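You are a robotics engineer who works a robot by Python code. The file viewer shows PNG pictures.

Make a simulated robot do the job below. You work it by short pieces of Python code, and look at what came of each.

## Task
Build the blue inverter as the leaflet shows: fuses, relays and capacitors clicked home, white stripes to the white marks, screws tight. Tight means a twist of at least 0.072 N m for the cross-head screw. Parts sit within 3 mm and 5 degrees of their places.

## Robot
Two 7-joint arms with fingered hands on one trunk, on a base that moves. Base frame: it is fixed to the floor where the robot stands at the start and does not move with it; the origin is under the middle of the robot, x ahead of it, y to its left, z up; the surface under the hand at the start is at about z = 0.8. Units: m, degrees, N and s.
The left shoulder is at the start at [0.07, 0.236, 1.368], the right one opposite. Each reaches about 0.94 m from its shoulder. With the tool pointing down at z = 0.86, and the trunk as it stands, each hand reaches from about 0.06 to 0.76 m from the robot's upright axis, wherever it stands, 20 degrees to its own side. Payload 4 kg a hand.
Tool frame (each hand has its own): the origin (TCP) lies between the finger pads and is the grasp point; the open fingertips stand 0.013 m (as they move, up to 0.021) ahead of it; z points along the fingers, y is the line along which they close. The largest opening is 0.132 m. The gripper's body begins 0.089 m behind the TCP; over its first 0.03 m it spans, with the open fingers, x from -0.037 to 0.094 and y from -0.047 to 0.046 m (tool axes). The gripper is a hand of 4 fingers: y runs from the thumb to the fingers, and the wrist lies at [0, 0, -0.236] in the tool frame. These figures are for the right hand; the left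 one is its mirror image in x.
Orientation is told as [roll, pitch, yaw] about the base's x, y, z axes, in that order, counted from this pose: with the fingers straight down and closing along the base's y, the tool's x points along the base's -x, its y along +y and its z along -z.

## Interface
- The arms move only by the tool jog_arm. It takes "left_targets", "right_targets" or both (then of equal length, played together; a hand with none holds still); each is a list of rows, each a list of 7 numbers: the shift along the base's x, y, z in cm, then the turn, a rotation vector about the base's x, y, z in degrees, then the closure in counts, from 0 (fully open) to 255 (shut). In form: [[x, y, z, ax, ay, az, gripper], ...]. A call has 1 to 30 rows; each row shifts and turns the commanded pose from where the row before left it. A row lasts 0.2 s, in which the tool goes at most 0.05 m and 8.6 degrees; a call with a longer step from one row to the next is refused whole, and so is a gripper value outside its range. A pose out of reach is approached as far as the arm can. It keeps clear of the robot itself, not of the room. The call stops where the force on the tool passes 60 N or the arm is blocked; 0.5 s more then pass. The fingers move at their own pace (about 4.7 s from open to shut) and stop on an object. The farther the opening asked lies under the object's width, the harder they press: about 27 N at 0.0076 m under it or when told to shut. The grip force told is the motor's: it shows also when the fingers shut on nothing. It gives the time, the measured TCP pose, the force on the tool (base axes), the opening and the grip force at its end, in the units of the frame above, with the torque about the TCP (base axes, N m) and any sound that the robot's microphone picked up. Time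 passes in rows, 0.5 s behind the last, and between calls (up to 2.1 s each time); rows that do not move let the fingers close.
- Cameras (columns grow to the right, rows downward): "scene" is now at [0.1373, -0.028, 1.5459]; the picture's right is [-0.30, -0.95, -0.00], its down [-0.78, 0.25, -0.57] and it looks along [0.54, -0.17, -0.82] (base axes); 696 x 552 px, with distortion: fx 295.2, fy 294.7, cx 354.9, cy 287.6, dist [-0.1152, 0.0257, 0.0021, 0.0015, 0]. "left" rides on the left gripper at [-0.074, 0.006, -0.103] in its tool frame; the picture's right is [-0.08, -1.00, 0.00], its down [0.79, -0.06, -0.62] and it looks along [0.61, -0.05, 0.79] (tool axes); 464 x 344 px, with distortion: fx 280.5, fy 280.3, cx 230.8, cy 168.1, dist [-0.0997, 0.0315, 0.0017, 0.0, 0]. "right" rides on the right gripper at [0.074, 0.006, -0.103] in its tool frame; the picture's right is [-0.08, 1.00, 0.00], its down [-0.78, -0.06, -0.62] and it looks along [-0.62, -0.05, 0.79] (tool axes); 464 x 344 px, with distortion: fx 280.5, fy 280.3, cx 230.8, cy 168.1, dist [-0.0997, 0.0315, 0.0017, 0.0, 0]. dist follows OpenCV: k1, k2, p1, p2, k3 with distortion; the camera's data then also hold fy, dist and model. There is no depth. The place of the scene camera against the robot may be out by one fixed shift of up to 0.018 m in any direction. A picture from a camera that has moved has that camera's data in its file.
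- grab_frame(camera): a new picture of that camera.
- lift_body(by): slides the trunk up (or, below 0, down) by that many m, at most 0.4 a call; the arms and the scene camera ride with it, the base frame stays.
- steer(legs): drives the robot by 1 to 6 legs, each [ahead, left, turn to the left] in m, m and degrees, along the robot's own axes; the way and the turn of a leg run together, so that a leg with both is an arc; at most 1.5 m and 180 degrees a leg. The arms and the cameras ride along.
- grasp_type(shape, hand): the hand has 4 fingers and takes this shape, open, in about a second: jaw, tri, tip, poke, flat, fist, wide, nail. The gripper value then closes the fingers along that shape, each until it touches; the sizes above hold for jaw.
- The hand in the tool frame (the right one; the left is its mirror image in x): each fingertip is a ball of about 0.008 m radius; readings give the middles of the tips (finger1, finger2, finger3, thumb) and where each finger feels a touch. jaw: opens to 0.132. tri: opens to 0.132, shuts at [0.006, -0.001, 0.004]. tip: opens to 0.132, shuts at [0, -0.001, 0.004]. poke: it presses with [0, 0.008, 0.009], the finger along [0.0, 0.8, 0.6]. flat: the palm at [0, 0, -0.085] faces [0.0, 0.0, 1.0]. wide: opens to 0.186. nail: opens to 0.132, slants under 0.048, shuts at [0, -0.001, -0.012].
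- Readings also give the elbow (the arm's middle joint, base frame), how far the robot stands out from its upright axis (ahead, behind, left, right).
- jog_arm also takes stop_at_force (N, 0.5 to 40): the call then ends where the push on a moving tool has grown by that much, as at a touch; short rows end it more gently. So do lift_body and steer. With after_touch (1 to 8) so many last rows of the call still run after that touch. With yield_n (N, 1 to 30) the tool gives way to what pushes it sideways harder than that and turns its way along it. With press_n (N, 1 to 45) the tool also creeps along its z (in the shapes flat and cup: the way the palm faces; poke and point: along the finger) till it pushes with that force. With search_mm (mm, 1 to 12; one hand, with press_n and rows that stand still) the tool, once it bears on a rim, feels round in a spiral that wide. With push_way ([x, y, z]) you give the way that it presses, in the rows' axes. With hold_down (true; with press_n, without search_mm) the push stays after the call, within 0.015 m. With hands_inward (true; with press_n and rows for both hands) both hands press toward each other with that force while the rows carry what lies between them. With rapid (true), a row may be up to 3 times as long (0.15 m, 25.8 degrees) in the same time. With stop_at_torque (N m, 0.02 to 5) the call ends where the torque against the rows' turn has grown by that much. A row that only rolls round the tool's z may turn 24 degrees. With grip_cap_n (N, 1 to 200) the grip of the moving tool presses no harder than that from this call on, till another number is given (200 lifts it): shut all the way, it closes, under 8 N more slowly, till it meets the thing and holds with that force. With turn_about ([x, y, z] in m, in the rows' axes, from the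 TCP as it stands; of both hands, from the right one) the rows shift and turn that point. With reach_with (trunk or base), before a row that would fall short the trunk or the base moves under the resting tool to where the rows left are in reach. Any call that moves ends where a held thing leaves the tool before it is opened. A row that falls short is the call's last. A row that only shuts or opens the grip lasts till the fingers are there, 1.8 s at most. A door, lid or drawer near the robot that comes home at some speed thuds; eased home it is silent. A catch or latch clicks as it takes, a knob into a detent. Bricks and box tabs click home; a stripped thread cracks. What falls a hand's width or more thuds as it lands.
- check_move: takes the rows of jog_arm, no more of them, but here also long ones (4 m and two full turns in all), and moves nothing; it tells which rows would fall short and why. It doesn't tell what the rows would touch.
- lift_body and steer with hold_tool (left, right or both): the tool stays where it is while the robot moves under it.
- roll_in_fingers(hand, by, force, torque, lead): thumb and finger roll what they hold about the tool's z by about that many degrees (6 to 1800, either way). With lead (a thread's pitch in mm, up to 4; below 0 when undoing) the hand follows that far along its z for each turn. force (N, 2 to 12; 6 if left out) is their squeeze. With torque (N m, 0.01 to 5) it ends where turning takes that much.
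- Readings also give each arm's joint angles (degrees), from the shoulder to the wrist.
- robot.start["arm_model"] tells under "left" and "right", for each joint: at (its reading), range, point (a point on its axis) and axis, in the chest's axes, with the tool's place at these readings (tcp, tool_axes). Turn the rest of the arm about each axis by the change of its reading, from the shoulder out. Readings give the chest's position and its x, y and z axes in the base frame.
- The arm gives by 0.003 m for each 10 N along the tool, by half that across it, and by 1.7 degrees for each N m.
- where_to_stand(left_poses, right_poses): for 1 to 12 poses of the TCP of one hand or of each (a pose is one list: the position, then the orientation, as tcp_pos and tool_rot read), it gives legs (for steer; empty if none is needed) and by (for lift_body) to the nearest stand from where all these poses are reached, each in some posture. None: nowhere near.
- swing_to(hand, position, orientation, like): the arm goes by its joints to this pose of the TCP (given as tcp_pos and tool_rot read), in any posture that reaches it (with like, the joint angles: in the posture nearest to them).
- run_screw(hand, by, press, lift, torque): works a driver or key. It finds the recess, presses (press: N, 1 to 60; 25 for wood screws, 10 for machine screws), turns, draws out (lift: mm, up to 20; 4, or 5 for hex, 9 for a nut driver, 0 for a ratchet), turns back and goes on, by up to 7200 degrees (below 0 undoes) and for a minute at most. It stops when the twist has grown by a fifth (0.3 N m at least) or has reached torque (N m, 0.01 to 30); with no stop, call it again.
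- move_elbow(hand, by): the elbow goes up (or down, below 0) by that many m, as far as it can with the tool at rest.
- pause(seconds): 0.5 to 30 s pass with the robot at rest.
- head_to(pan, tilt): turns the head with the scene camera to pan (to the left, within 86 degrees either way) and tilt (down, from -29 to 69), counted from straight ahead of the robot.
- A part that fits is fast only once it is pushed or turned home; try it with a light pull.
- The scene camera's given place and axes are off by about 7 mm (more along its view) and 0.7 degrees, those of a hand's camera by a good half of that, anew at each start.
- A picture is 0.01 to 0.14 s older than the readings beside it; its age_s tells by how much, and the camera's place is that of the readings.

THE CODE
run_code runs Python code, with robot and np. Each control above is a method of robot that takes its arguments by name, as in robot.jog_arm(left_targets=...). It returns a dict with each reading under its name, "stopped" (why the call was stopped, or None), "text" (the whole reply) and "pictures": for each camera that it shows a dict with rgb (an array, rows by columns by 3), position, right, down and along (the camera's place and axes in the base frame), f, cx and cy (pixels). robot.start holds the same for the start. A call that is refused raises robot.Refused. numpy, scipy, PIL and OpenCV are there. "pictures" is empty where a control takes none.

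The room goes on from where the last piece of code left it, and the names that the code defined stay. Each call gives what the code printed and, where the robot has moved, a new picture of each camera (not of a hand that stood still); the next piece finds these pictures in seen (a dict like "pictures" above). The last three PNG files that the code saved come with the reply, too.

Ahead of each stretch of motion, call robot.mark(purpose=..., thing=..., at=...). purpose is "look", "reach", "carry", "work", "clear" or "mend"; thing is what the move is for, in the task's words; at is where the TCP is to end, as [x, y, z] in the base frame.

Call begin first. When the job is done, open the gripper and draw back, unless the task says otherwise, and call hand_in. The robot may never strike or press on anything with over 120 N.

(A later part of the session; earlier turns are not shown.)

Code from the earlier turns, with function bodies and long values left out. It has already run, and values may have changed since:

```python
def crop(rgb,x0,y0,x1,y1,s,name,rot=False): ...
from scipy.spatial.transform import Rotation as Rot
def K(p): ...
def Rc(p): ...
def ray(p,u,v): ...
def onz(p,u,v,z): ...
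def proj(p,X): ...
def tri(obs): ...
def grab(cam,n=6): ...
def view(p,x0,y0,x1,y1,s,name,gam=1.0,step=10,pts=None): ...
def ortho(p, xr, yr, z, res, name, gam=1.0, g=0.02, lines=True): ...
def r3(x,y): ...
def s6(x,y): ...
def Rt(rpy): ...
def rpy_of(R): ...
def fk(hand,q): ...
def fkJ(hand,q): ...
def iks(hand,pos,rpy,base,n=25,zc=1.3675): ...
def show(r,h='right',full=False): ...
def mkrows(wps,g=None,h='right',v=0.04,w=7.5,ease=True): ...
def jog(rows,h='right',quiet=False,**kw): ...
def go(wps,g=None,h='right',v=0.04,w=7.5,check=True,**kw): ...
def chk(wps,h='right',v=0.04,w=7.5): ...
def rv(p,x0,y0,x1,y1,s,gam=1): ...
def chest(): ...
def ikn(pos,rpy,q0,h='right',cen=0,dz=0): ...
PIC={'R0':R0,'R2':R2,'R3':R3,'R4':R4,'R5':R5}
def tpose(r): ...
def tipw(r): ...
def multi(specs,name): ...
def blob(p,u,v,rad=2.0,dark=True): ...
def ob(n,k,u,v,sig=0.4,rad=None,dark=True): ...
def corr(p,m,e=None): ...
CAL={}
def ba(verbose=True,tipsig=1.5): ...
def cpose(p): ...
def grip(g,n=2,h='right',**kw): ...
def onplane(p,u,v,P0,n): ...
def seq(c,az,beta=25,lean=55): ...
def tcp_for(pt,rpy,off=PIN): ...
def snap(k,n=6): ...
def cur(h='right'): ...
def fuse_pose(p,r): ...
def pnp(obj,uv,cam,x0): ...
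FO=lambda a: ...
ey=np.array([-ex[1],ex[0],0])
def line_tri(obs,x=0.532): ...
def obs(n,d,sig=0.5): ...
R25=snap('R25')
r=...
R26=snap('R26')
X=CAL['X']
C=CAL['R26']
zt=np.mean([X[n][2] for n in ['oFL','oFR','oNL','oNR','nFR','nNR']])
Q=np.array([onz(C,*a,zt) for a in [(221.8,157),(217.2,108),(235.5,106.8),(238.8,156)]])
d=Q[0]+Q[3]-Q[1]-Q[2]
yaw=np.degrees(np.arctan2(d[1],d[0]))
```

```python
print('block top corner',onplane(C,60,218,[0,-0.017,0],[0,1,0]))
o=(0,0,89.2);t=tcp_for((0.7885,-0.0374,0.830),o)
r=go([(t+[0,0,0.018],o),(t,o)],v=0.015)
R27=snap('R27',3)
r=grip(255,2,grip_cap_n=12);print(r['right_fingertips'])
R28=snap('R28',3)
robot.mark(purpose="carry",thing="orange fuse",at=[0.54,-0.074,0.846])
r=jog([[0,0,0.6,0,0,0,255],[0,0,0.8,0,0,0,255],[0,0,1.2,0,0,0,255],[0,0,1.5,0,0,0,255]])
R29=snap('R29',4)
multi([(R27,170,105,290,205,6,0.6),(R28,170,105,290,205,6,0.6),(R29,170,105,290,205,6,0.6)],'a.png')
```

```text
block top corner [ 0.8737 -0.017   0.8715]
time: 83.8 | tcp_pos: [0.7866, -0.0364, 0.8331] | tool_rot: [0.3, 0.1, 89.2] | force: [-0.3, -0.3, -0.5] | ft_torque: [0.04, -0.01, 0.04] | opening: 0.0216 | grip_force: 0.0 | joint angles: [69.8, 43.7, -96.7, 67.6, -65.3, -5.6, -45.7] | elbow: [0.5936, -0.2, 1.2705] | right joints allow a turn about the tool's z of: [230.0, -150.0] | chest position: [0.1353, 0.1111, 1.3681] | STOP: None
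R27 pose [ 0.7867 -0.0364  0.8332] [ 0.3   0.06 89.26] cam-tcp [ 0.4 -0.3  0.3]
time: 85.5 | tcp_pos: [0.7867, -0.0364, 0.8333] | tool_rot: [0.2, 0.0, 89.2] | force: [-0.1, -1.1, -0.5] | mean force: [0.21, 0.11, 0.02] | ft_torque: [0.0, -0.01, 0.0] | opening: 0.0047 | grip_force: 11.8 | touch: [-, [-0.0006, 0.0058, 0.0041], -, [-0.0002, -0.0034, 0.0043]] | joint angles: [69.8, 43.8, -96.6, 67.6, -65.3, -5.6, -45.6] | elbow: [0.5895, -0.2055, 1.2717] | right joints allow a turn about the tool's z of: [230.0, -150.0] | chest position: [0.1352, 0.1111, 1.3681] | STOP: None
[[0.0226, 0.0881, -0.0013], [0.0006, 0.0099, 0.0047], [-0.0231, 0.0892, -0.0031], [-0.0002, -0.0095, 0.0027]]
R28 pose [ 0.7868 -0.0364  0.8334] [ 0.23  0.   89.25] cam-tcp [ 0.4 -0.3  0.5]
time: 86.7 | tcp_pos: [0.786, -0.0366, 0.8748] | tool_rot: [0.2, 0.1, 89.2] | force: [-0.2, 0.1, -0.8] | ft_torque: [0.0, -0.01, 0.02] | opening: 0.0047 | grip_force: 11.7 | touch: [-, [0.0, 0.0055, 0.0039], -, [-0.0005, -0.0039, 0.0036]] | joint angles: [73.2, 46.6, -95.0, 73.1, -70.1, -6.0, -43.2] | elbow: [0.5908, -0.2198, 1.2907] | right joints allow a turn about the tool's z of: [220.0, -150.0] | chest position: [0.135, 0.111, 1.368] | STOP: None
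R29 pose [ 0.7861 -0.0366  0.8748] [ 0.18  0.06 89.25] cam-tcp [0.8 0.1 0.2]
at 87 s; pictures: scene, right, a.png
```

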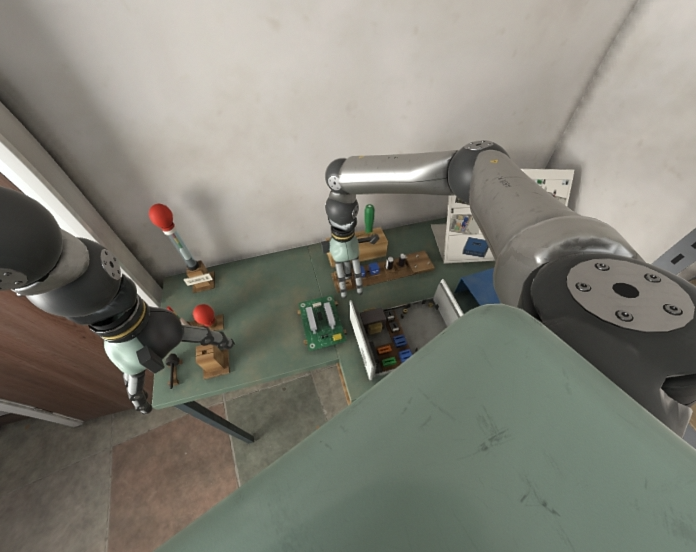

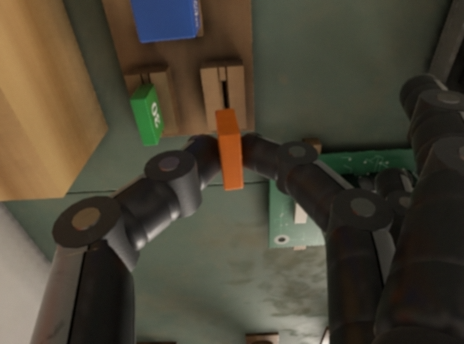

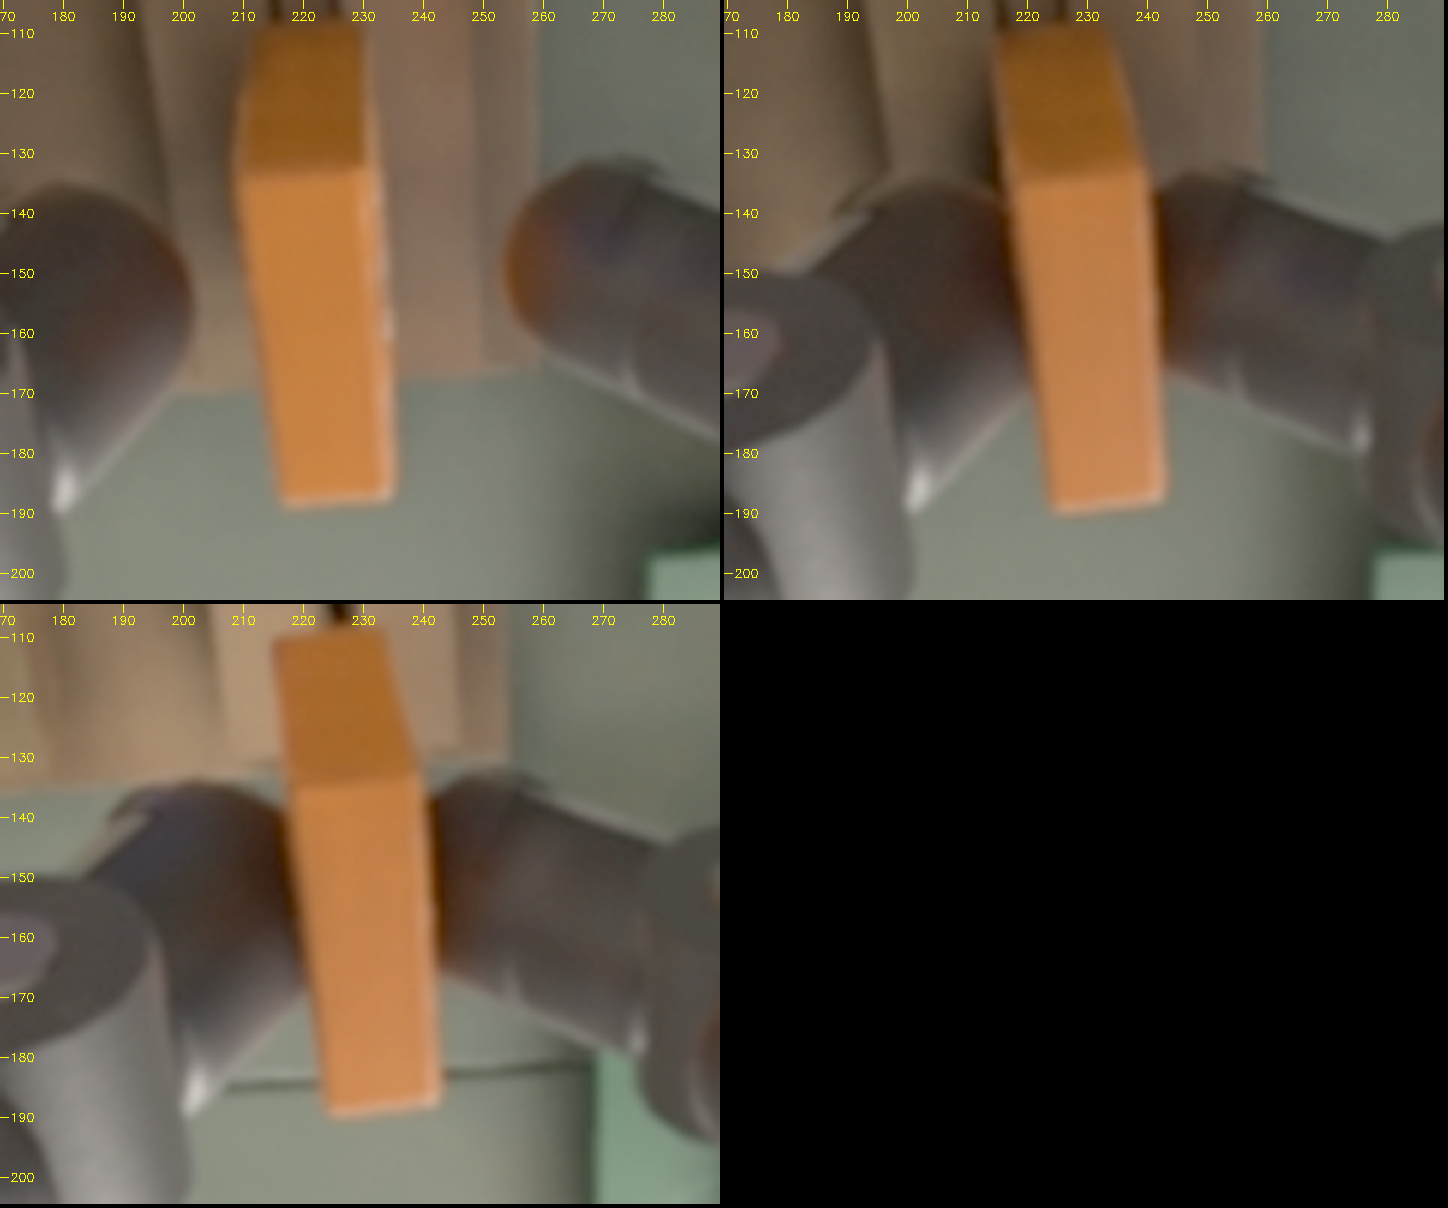

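```python
def box(a,b,h): return [(a,-b,h),(-a,-b,h),(a,b,h),(-a,b,h),(a,-b,0),(-a,-b,0)]
FU=box(0.00445,0.0146,0.0216)
def inhand(k,obj,uv,x0):
    x,e=pnp(obj,uv,corr(PIC[k],CAL['m']['R']),x0);p,R=cpose(PIC[k]);Ro=Rot.from_euler('xyz',x[3:],degrees=True).as_matrix()
    print(k,'obj',x[:3],x[3:].round(1),'rms',e,'in tool',R.T@(x[:3]-p));return R.T@(x[:3]-p),R.T@Ro
inhand('R27',FU,[(208.8,133.8),(232.2,132.2),(216,189.2),(235.7,188),(211.7,109),(230.3,107.6)],[0.7885,-0.037,0.816,0,0,0])
IH=inhand('R29',FU,[(217.0,135),(240,132.6),(223.8,190.3),(243.3,188.3),(214.6,110.3),(233.3,108.2)],[0.7885,-0.037,0.856,0,0,0])
def place(IH,pos,yaw,rp=(0,0)):
    R=Rot.from_euler('xyz',[*rp,yaw],degrees=True).as_matrix()@IH[1].T;return np.array(pos)-R@IH[0],R
ZS=0.8272;C4=CAL['R4']
so=np.array([onz(C4,*a,ZS) for a in [(286,108.5),(303.7,104.8),(306.3,137.3),(289.5,139.7)]]);sg=np.array([onz(C4,*a,ZS) for a in [(322.5,101.3),(340,97.8),(339.8,131),(323,133.8)]])
print(so,so.mean(0),sg.mean(0))
SO=so.mean(0);t,R=place(IH,SO+[0,0,0.022],-1.65);print(t,rpy_of(R))
wp=[((0.786,-0.045,0.925),None),((0.72,-0.068,0.935),R),((0.57,t[1],0.925),R),(t+[0,0,0.025],R),(t,R)]
r=go(wp,v=0.03)
R30=snap('R30');S30=snap('S30');L30=snap('L30')
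view(R30,150,50,340,200,7,'a.png',gam=0.55,pts=list(so)+list(sg))
```

```text
R27 obj [ 0.7881 -0.0368  0.8151] [-0.5 -0.6 -1.6] rms 0.25 in tool [ 0.0003 -0.0016  0.018 ]
R29 obj [ 0.7861 -0.0366  0.8572] [-0.5 -5.4 -0.9] rms 0.22 in tool [-0.     -0.0001  0.0176]
[[ 0.5474 -0.0912  0.8272]
 [ 0.5306 -0.0909  0.8272]
 [ 0.5317 -0.0543  0.8272]
 [ 0.5488 -0.0558  0.8272]] [ 0.5396 -0.073   0.8272] [ 0.5056 -0.0719  0.8272]
[ 0.5413 -0.0733  0.8667] [ 5.5757 -0.4974 88.497 ]
time: 89.8 | tcp_pos: [0.5409, -0.0734, 0.8656] | tool_rot: [5.4, -0.5, 88.2] | force: [0.3, -0.6, 0.7] | ft_torque: [0.0, 0.02, 0.01] | opening: 0.0047 | grip_force: 12.2 | touch: [-, [-0.0001, 0.0052, 0.0041], -, [0.0003, -0.0035, 0.0038]] | joint angles: [72.9, 67.3, -109.7, 121.3, -63.0, -18.3, -18.5] | elbow: [0.5272, -0.3254, 1.3114] | right joints allow a turn about the tool's z of: [190.0, -150.0] | chest position: [0.1356, 0.1092, 1.3667] | STOP: None
R30 pose [ 0.5412 -0.0734  0.8657] [ 5.42 -0.52 88.19] cam-tcp [2.2 0.3 0.8]
at 90 s; pictures: scene, right, a.png
```

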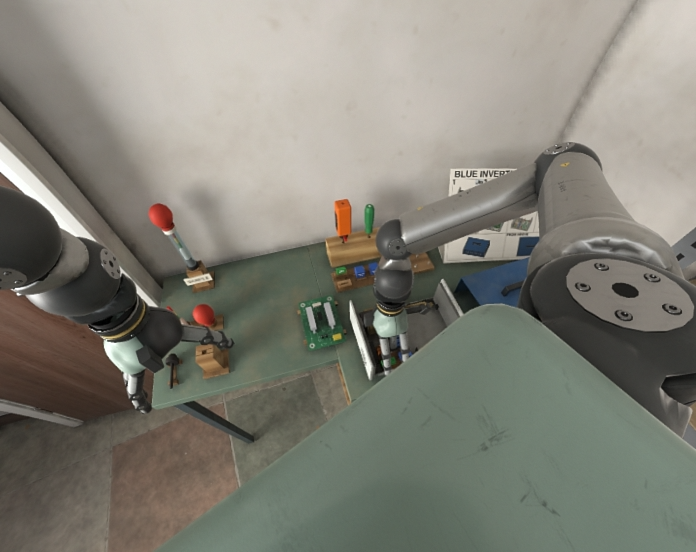

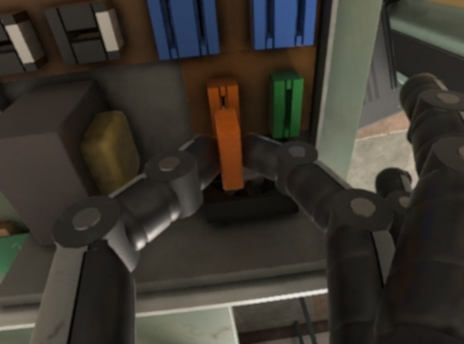

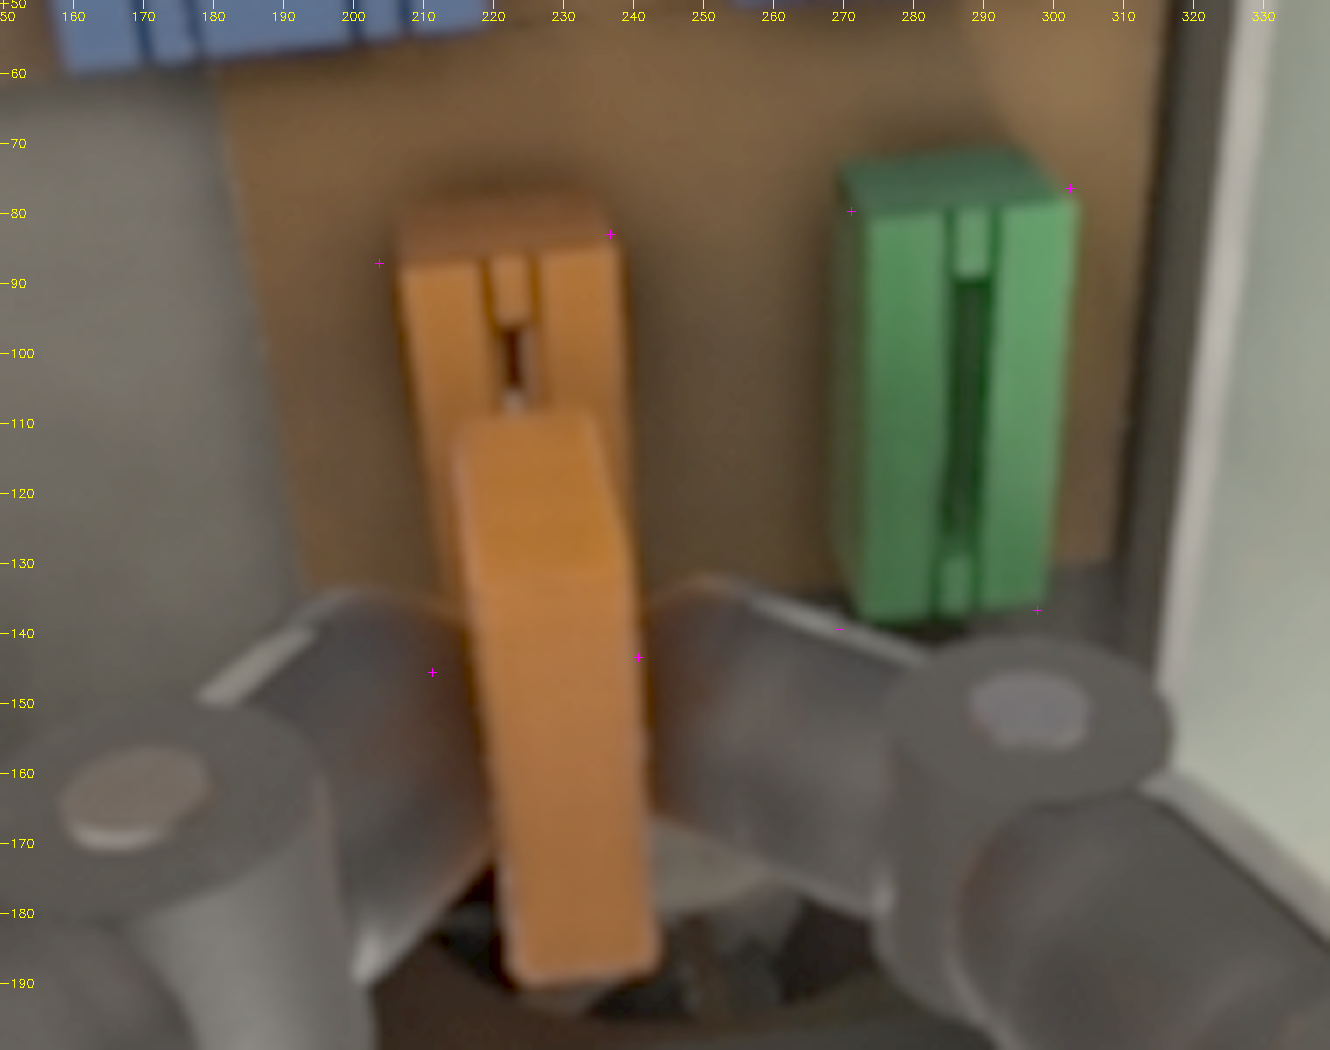

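```python
obs('o3',{'R30':(206.7,87.8),'R4':(286.7,108.5)});obs('o4',{'R30':(237.8,84.5),'R4':(303.7,105)})
obs('gr3',{'R30':(273,80.5),'R4':(322.7,101.3)});obs('gr4',{'R30':(303.7,77.8),'R4':(340,97.8)})
obs('gr1',{'R30':(272.3,138.5)});obs('gr2',{'R30':(298.8,136)})
obs('osl',{'R30':(222.8,96.3),'R25':(220.6,6),'R4':(295.5,112.3)});obs('gsl',{'R30':(288.2,89.2),'R25':(285.3,1),'R4':(331.5,105.3)})
ba(False);X=CAL['X'];TC=CAL['tool']
for n in ['o1','o2','o3','o4','gr1','gr2','gr3','gr4','osl','gsl']: print(n,X[n],CAL['sd'][n].round(1))
ZS=np.mean([X[n][2] for n in ['o1','o2','o3','o4','gr1','gr2','gr3','gr4']]);print(ZS)
C=corr(PIC['R30'],CAL['m']['R'])
g4=np.array([onz(C,*a,ZS) for a in [(273,80.5),(303.7,77.8),(298.8,136),(272.3,138.5)]]);Ls=((g4[2]+g4[3]-g4[0]-g4[1])/2)@ey;print(g4,Ls)
SO=np.mean([onz(C,*a,ZS) for a in [(206.7,87.8),(237.8,84.5)]],0)+ey*Ls/2;print('socket',SO,'slot end',onz(C,222.8,96.3,ZS))
p,R=cpose(PIC['R30']);fb=p+R@IH[0];print('fuse bottom',fb,'blade tip',onplane(C,223,105.3,fb-0.0112*ey,ey))
view(R30,0,0,330,90,4,'a.png',gam=0.55)
```

```text
mount R [ 1.7 -0.2  6.5] [-0.39 -0.21 -0.02] sd [0.3 0.3 0.4] [0.08 0.07 0.08]  S [ 0.2  3.5 -4.9] [ 0.05 -0.19  0.69]
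o1 [ 0.5485 -0.056   0.8279] [0.4 1.2 1.5]
o2 [ 0.5322 -0.0558  0.8284] [0.4 1.3 1.7]
o3 [ 0.5465 -0.0905  0.8264] [0.4 1.5 3.4]
o4 [ 0.5305 -0.0898  0.826 ] [0.6 2.  4.4]
gr1 [ 0.514  -0.055   0.8279] [0.5 1.3 1.7]
gr2 [ 0.4977 -0.0538  0.827 ] [0.6 1.4 1.7]
gr3 [ 0.5123 -0.0892  0.8256] [1.2 2.3 5.1]
gr4 [ 0.4952 -0.0876  0.8233] [1.6 2.2 4.9]
osl [ 0.539  -0.0854  0.828 ] [0.4 1.4 2.9]
gsl [ 0.506  -0.0864  0.8321] [0.9 1.7 3.4]
0.8265558611942463
[[ 0.5119 -0.0894  0.8266]
 [ 0.4957 -0.0887  0.8266]
 [ 0.497  -0.0533  0.8266]
 [ 0.513  -0.0542  0.8266]] 0.03534427475070326
socket [ 0.5385 -0.0724  0.8266] slot end [ 0.5384 -0.0845  0.8266]
fuse bottom [ 0.5396 -0.0731  0.8482] blade tip [ 0.5391 -0.0843  0.8368]
at 90 s; pictures: a.png
```

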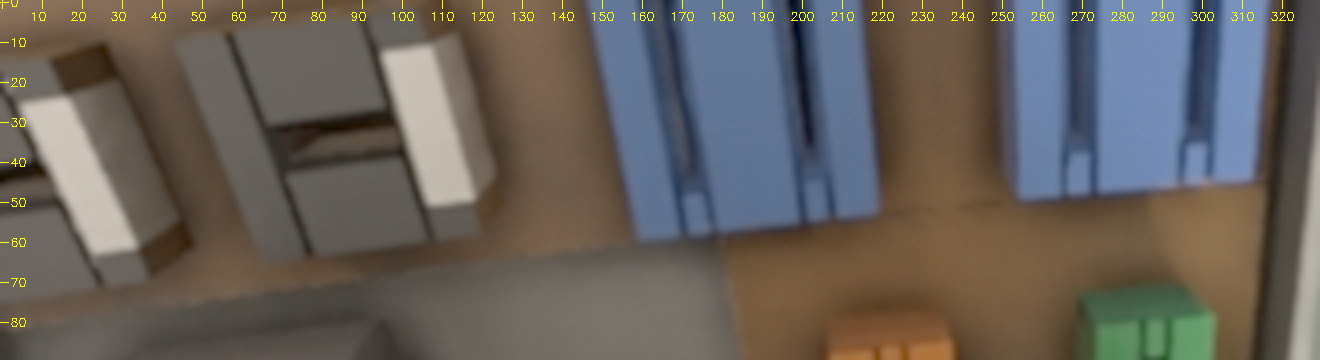

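```python
r=jog([[-0.035,0.03,-0.35,0,0,0,255]]*2+[[0,0,-0.2,0,0,0,255]]*8,stop_at_force=4)
R31=snap('R31')
view(R31,160,70,300,200,7,'a.png',gam=0.55)
```

```text
time: 91.8 | tcp_pos: [0.5405, -0.0726, 0.8523] | tool_rot: [5.4, -0.5, 88.2] | force: [-0.5, 0.6, -0.8] | ft_torque: [0.02, -0.02, 0.0] | opening: 0.0047 | grip_force: 12.2 | touch: [-, [0.0005, 0.0052, 0.0037], -, [0.0005, -0.0027, 0.0044]] | joint angles: [71.1, 66.2, -110.0, 119.5, -61.1, -19.2, -19.6] | elbow: [0.5303, -0.3216, 1.2994] | right joints allow a turn about the tool's z of: [190.0, -150.0] | chest position: [0.1356, 0.109, 1.3666] | stopped in row 8 (right hand): the force on the tool changed by as much as was asked; the commanded pose now lies on the row's line, as far along as the tool got | STOP: stopped in row 8 (right hand): the force on the tool changed by as much as was asked; the commanded pose now lies on the row's line, as far along as the tool got
R31 pose [ 0.5408 -0.0727  0.8523] [ 5.41 -0.49 88.2 ] cam-tcp [ 2.  -0.4  0.2]
at 92 s; pictures: scene, right, a.png
```

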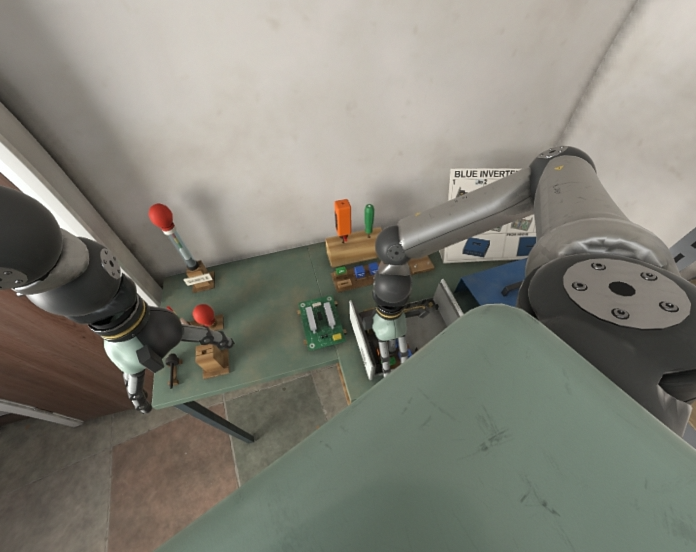

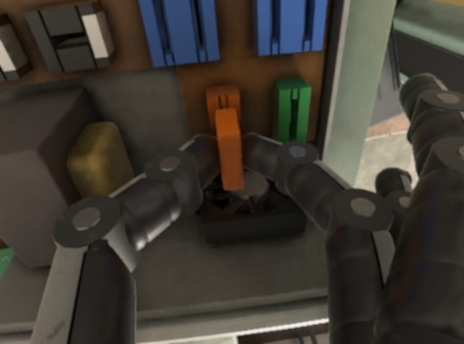

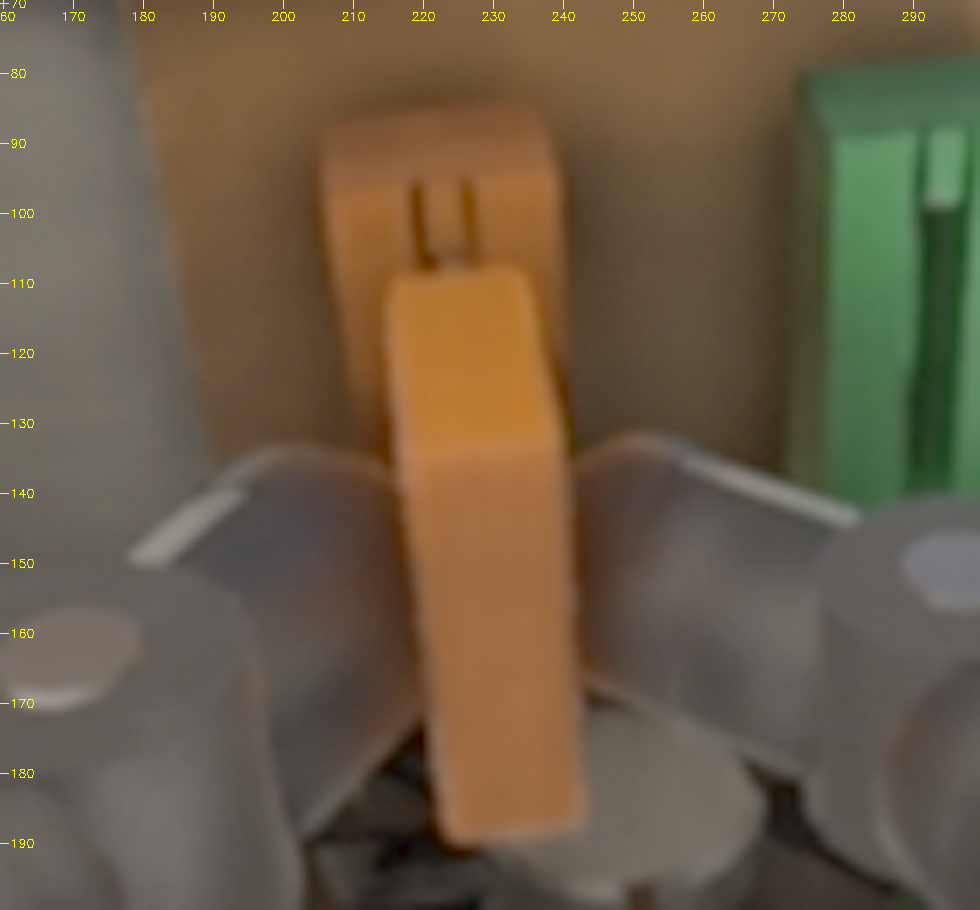

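```python
robot.mark(purpose="work",thing="orange fuse",at=[0.5405,-0.0726,0.844])
r=grip(255,6,press_n=12,push_way=[0,0,-1],grip_cap_n=18)
R32=snap('R32')
view(R32,160,70,300,200,7,'a.png',gam=0.55)
```

```text
time: 93.2 | tcp_pos: [0.5414, -0.0721, 0.8478] | tool_rot: [5.3, -0.6, 88.2] | force: [-0.2, -0.8, 9.9] | mean force: [-0.1, -0.19, 6.68] | ft_torque: [-0.02, 0.06, 0.04] | opening: 0.0054 | grip_force: 18.1 | touch: [-, [0.0002, 0.0055, 0.0037], -, [-0.0004, -0.003, 0.0025]] | joint angles: [70.4, 65.9, -110.1, 118.7, -60.1, -19.4, -20.4] | elbow: [0.5271, -0.3206, 1.3033] | right joints allow a turn about the tool's z of: [190.0, -150.0] | chest position: [0.1346, 0.1107, 1.3668] | STOP: None
R32 pose [ 0.5415 -0.0722  0.8479] [ 5.24 -0.62 88.22] cam-tcp [ 0.6 -0.7  0.7]
at 93 s; pictures: scene, right, a.png
```

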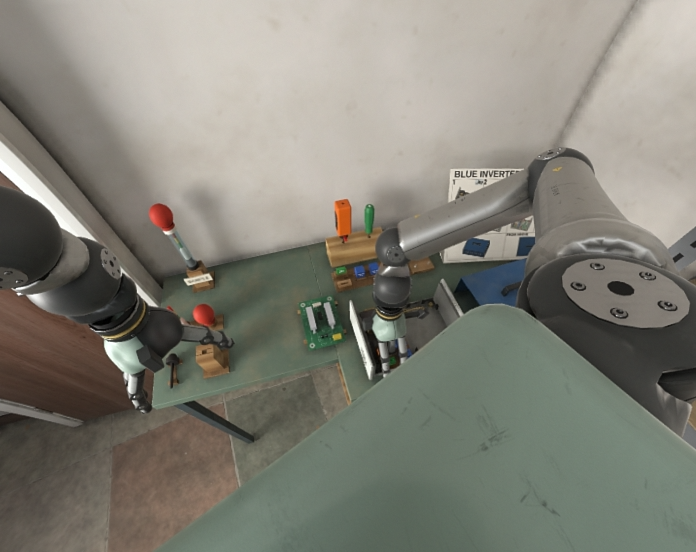

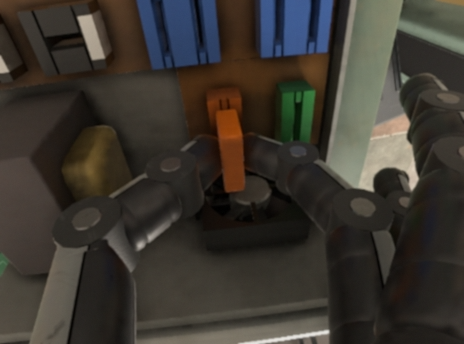

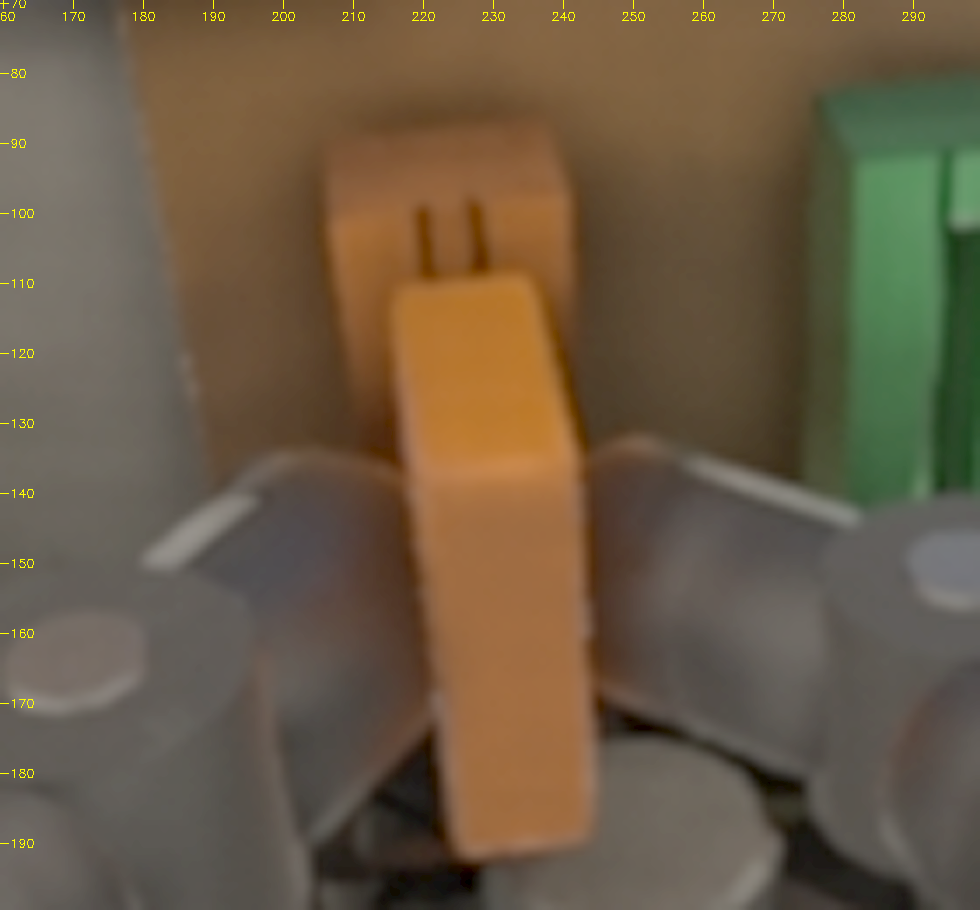

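```python
r=grip(255,8,press_n=18,push_way=[0,0,-1],grip_cap_n=22)
R33=snap('R33')
view(R33,160,70,300,210,7,'a.png',gam=0.55)
```

```text
time: 95.0 | tcp_pos: [0.5431, -0.0716, 0.8425] | tool_rot: [5.3, -0.5, 88.2] | force: [-1.1, -0.6, 16.8] | mean force: [-0.24, -0.64, 12.93] | ft_torque: [-0.01, 0.06, 0.0] | opening: 0.0062 | grip_force: 22.6 | touch: [-, [0.0003, 0.0061, 0.0038], -, [0.0001, -0.003, 0.0034]] | joint angles: [69.7, 65.5, -110.2, 117.8, -59.4, -19.5, -21.1] | elbow: [0.5289, -0.3169, 1.2993] | right joints allow a turn about the tool's z of: [190.0, -150.0] | chest position: [0.1339, 0.112, 1.3672] | heard: snap | STOP: None
R33 pose [ 0.543  -0.0716  0.8426] [ 5.31 -0.56 88.25] cam-tcp [-0.8  0.   0.4]
at 95 s; pictures: scene, right, a.png
```

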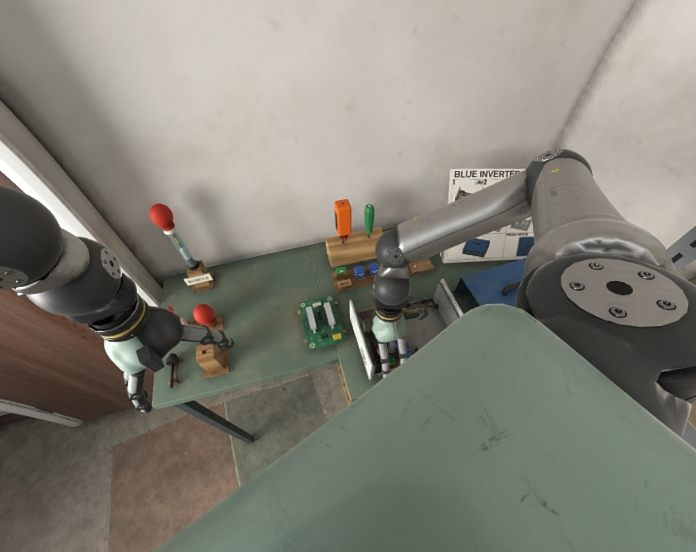

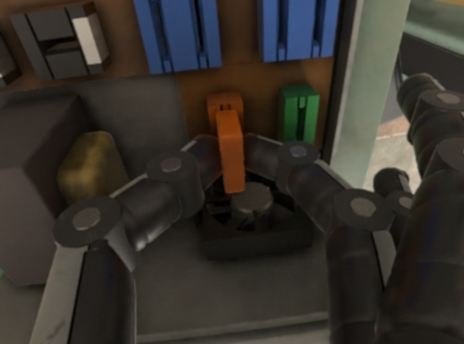

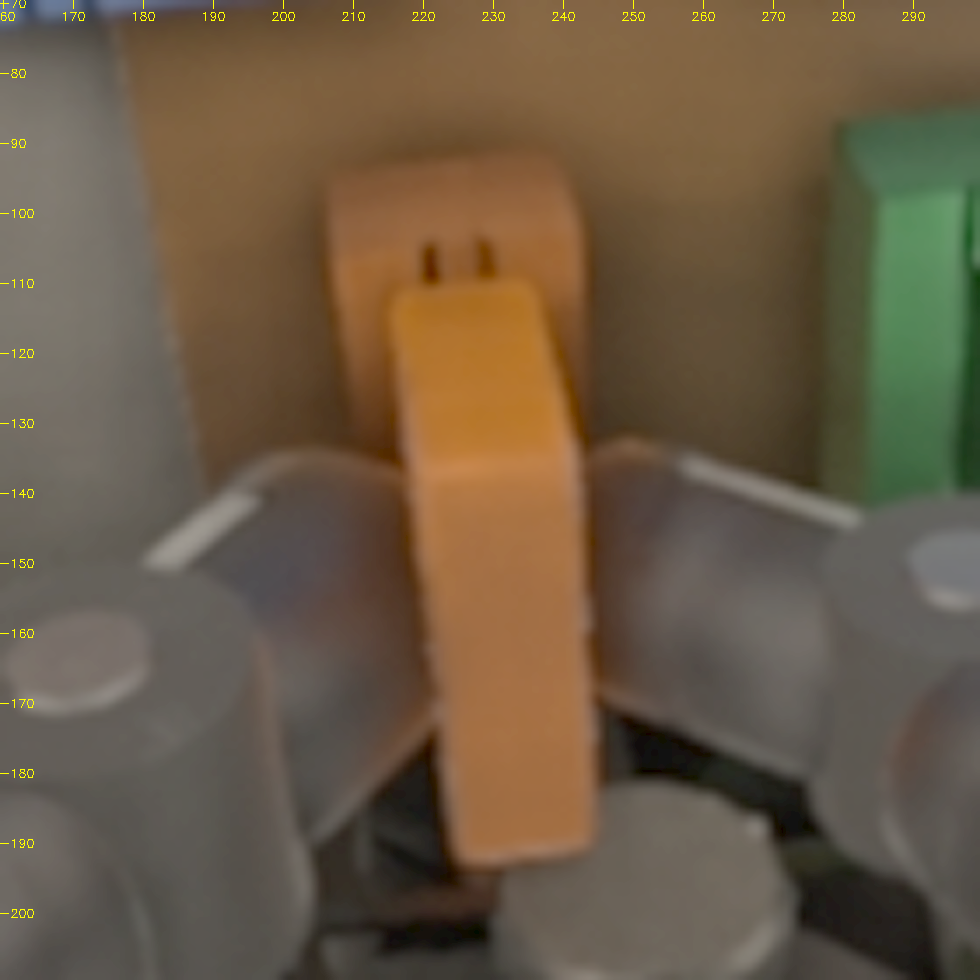

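```python
r=grip(255,5,press_n=2,push_way=[0,0,1])
def thumb_pts(op):
    a=np.array([onplane(TC,*uv,[x,0,0],[1,0,0]) for uv,x in [((170,163),.0105),((85,218),.0115)]]);b=np.array([onplane(TC,*uv,[x,0,0],[1,0,0]) for uv,x in [((147,166),.0105),((64,225),.0115)]])
    f=(op-0.0017)/(0.0206-0.0017);P=np.vstack([[0,-0.0095-0.0107*f,0.0035],a+(b-a)*f]);P[:,0]=0;return P
print(thumb_pts(0.018))
def segd(P,c):
    return min(np.linalg.norm(c-(P[i]+np.clip((c-P[i])@(P[i+1]-P[i])/np.sum((P[i+1]-P[i])**2),0,1)*(P[i+1]-P[i]))) for i in range(len(P)-1))
for gam in (10,13,15,17,19):
    o=(-gam,0,89.2);t=tcp_for((0.8313,-0.0378,0.8305),o)
    print(gam,[round(segd((t+thumb_pts(op)@Rt(o).T)[:,[0,2]],np.array([0.8745,0.871])),4) for op in (0.018,0.005)],'balls',(t+np.array([[0,0.0099,0.0047],[0,-0.0115,0.003],[0,0.087,0]])@Rt(o).T)[:,[0,2]].ravel())
```

```text
time: 96.2 | tcp_pos: [0.5413, -0.0722, 0.8441] | tool_rot: [5.3, -0.5, 88.1] | force: [-0.6, 1.4, -4.0] | mean force: [-0.53, 0.81, -1.73] | ft_torque: [0.0, 0.0, 0.01] | opening: 0.004 | grip_force: 21.8 | touch: [-, [-0.0001, 0.006, 0.0037], -, [0.0008, -0.0035, 0.0037]] | joint angles: [69.8, 65.9, -109.9, 118.5, -59.9, -19.7, -20.6] | elbow: [0.5275, -0.3205, 1.2993] | right joints allow a turn about the tool's z of: [190.0, -150.0] | chest position: [0.1339, 0.111, 1.3664] | STOP: None
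[[ 0.     -0.0187  0.0035]
 [ 0.     -0.0272 -0.0163]
 [ 0.     -0.0463 -0.0443]]
10 [np.float64(0.0125), np.float64(0.0152)] balls [0.8207 0.8279 0.8415 0.8333 0.744  0.8192]
13 [np.float64(0.0154), np.float64(0.0181)] balls [0.8208 0.8274 0.8413 0.8338 0.7447 0.8146]
15 [np.float64(0.0172), np.float64(0.02)] balls [0.821  0.827  0.8412 0.8342 0.7453 0.8116]
17 [np.float64(0.019), np.float64(0.0219)] balls [0.8211 0.8266 0.841  0.8345 0.746  0.8086]
19 [np.float64(0.0208), np.float64(0.0238)] balls [0.8212 0.8263 0.8409 0.8349 0.7468 0.8056]
at 96 s; pictures: scene
```

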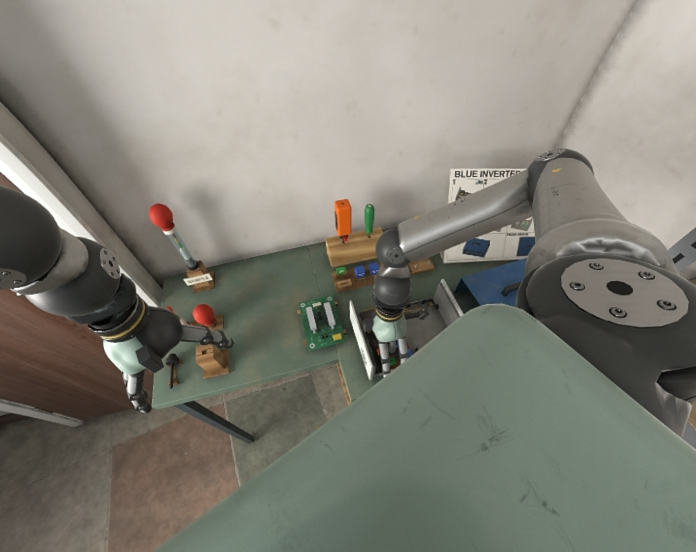

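```python
robot.mark(purpose="clear",thing="orange fuse",at=[0.545,-0.072,0.89])
r=grip(220,1,quiet=True)
robot.mark(purpose="reach",thing="green fuse",at=[0.830,-0.038,0.834])
o=(-12,0,89.2);t=tcp_for((0.8318,-0.0378,0.8295),o)
r=go([((0.543,-0.072,0.885),None),((0.62,-0.068,0.935),(-3,0,88.5)),((0.77,-0.05,0.94),o),((0.818,-0.039,0.905),o),(t+[-0.002,0,0.027],o)])
R34=snap('R34')
view(R34,0,60,340,260,4,'a.png',gam=0.6,pts=[X[n] for n in ['nFL','nFR','nNR']],step=20)
```

```text
time: 101.3 | tcp_pos: [0.8273, -0.0385, 0.86] | tool_rot: [-11.6, 0.1, 89.2] | force: [-0.2, -0.2, 0.2] | ft_torque: [0.02, 0.01, -0.02] | opening: 0.0185 | grip_force: 0.0 | joint angles: [76.0, 47.6, -104.4, 76.5, -56.0, -12.7, -41.0] | elbow: [0.5878, -0.2256, 1.2968] | right joints allow a turn about the tool's z of: [360.0, -150.0] | chest position: [0.1357, 0.1116, 1.3684] | STOP: None
R34 pose [ 0.8275 -0.0385  0.8603] [-11.68   0.11  89.16] cam-tcp [1.5 0.2 1.7]
at 101 s; pictures: scene, right, a.png
```

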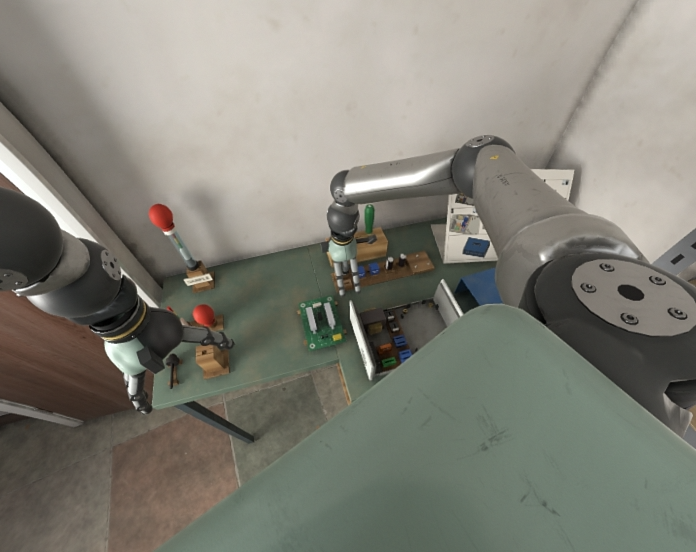

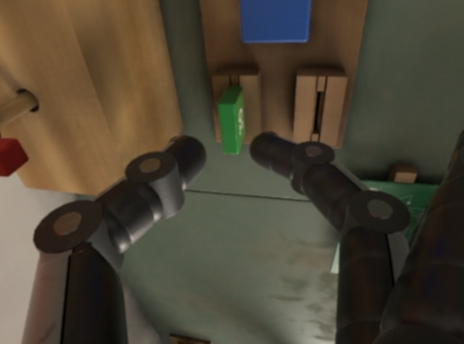

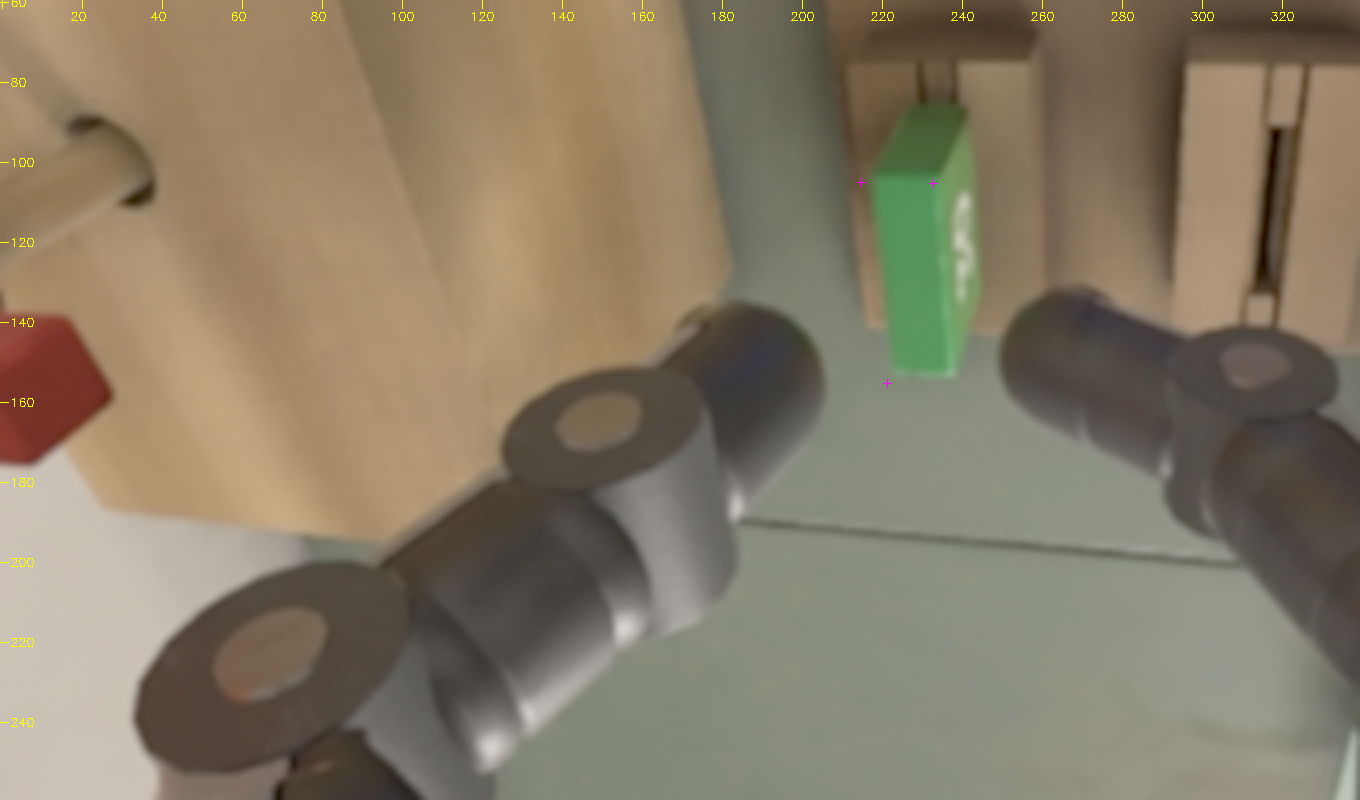

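```python
Q=np.array([onz(R34,*a,0.838) for a in [(217.5,103.2),(235.3,103.3),(238.5,154),(222,153.2)]]);cq=Q.mean(0);print(Q,cq)
print('block edge',onplane(R34,100,105,[0.8745,0,0],[1,0,0]))
t=tcp_for((cq[0]-0.0005,cq[1],0.8295),o);print(t)
r=go([(t+[0,0,0.016],o),(t,o)],v=0.006,stop_at_force=4)
R35=snap('R35',3)
if not r['stopped']:
    r=grip(255,2,grip_cap_n=6);print(r['right_fingertips'])
    R36=snap('R36',3)
    multi([(R35,170,95,290,205,6,0.6),(R36,170,95,290,205,6,0.6)],'a.png')
```

```text
[[ 0.8351 -0.0537  0.838 ]
 [ 0.8266 -0.0537  0.838 ]
 [ 0.8273 -0.0251  0.838 ]
 [ 0.8361 -0.0252  0.838 ]] [ 0.8313 -0.0394  0.838 ]
block edge [ 0.8745 -0.067   0.8673]
[ 0.829  -0.0394  0.8332]
time: 103.0 | tcp_pos: [0.8281, -0.0392, 0.8339] | tool_rot: [-12.2, 0.2, 89.5] | force: [0.6, 0.2, 0.0] | ft_torque: [0.01, -0.04, 0.03] | opening: 0.0185 | grip_force: 0.0 | joint angles: [73.1, 46.1, -105.1, 73.3, -52.3, -12.9, -43.0] | elbow: [0.5898, -0.215, 1.2855] | right joints allow a turn about the tool's z of: [360.0, -150.0] | chest position: [0.1356, 0.1119, 1.3684] | STOP: None
R35 pose [ 0.8283 -0.0393  0.8339] [-12.2    0.19  89.61] cam-tcp [ 1.5 -0.9  0. ]
time: 104.7 | tcp_pos: [0.8283, -0.0392, 0.8341] | tool_rot: [-12.2, 0.2, 89.5] | force: [-0.4, -0.1, 0.5] | mean force: [-0.12, -0.16, 0.04] | ft_torque: [0.02, 0.01, 0.0] | opening: 0.0052 | grip_force: 6.2 | touch: [-, [-0.0002, 0.0051, 0.0046], -, [-0.0006, -0.0038, 0.0028]] | joint angles: [73.1, 46.1, -105.1, 73.3, -52.3, -12.9, -43.0] | elbow: [0.5898, -0.215, 1.2855] | right joints allow a turn about the tool's z of: [360.0, -150.0] | chest position: [0.1356, 0.1118, 1.3684] | STOP: None
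[[0.0226, 0.0856, 0.0], [-0.0009, 0.0114, 0.0046], [-0.023, 0.0895, -0.0014], [-0.0001, -0.0111, 0.0033]]
R36 pose [ 0.8285 -0.0393  0.8341] [-12.21   0.19  89.6 ] cam-tcp [ 1.4 -0.9 -0. ]
at 105 s; pictures: scene, right, a.png
```

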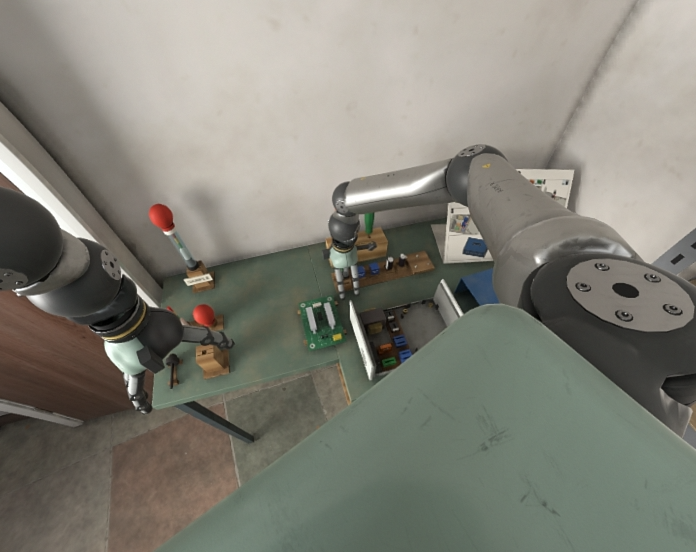

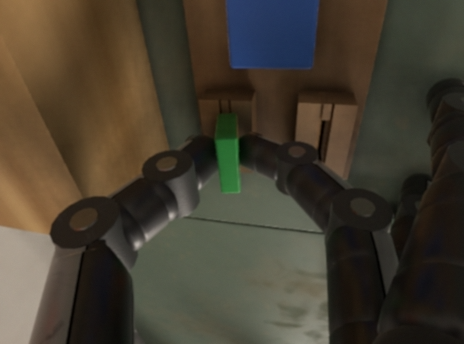

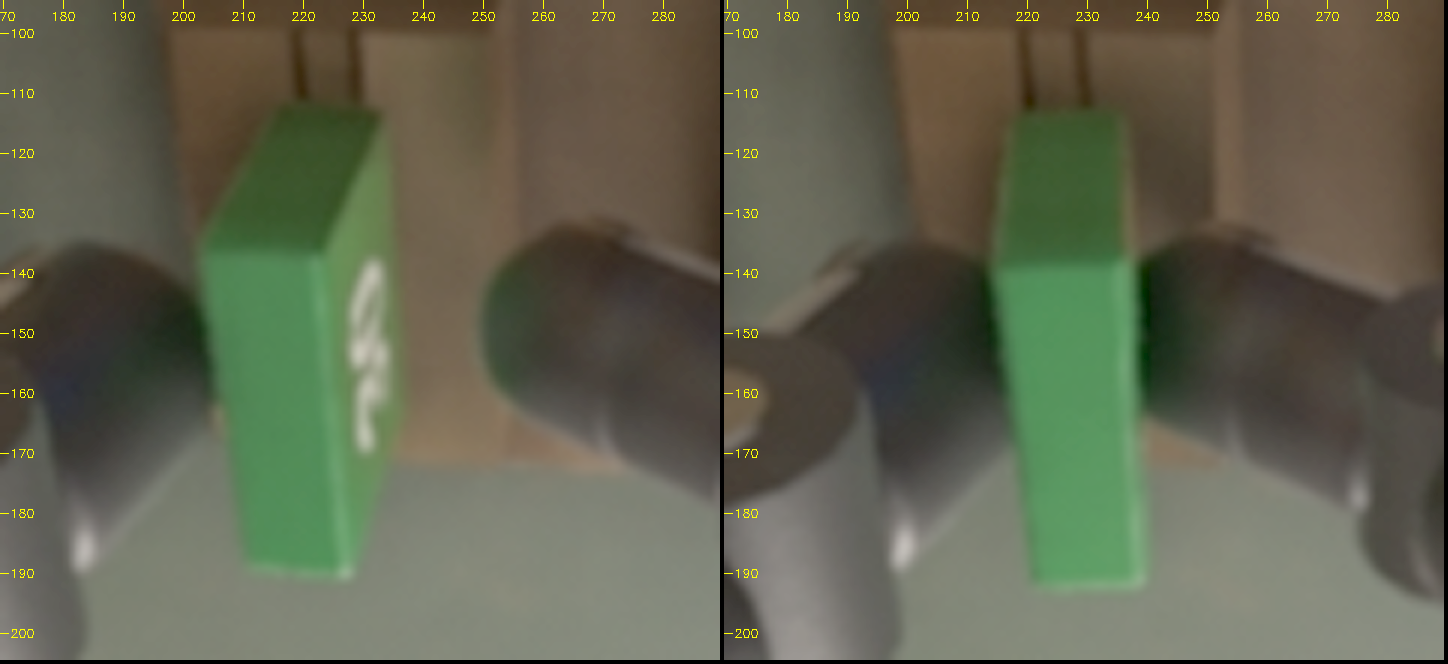

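```python
robot.mark(purpose="carry",thing="green fuse",at=[0.505,-0.071,0.85])
r=jog([[-0.09,0,0.6,0,0,0,255],[-0.12,0,0.8,0,0,0,255],[-0.25,0,1.2,0,0,0,255],[-0.5,0,1.8,0,0,0,255]],grip_cap_n=10)
R37=snap('R37',4)
multi([(R37,190,95,270,205,9,0.6)],'a.png')
```

```text
time: 106.0 | tcp_pos: [0.8182, -0.0402, 0.8788] | tool_rot: [-12.3, 0.2, 89.7] | force: [0.2, -0.6, 0.3] | ft_torque: [0.0, -0.01, 0.01] | opening: 0.0031 | grip_force: 10.2 | touch: [-, [0.0008, 0.0058, 0.0046], -, [0.0001, -0.0033, 0.0041]] | joint angles: [77.0, 50.0, -103.2, 81.2, -58.0, -14.6, -39.8] | elbow: [0.5857, -0.2343, 1.3049] | right joints allow a turn about the tool's z of: [230.0, -150.0] | chest position: [0.1352, 0.1116, 1.3684] | STOP: None
R37 pose [ 0.8184 -0.0401  0.8786] [-12.31   0.22  89.64] cam-tcp [ 1.3  0.8 -1.3]
at 106 s; pictures: scene, right, a.png
```

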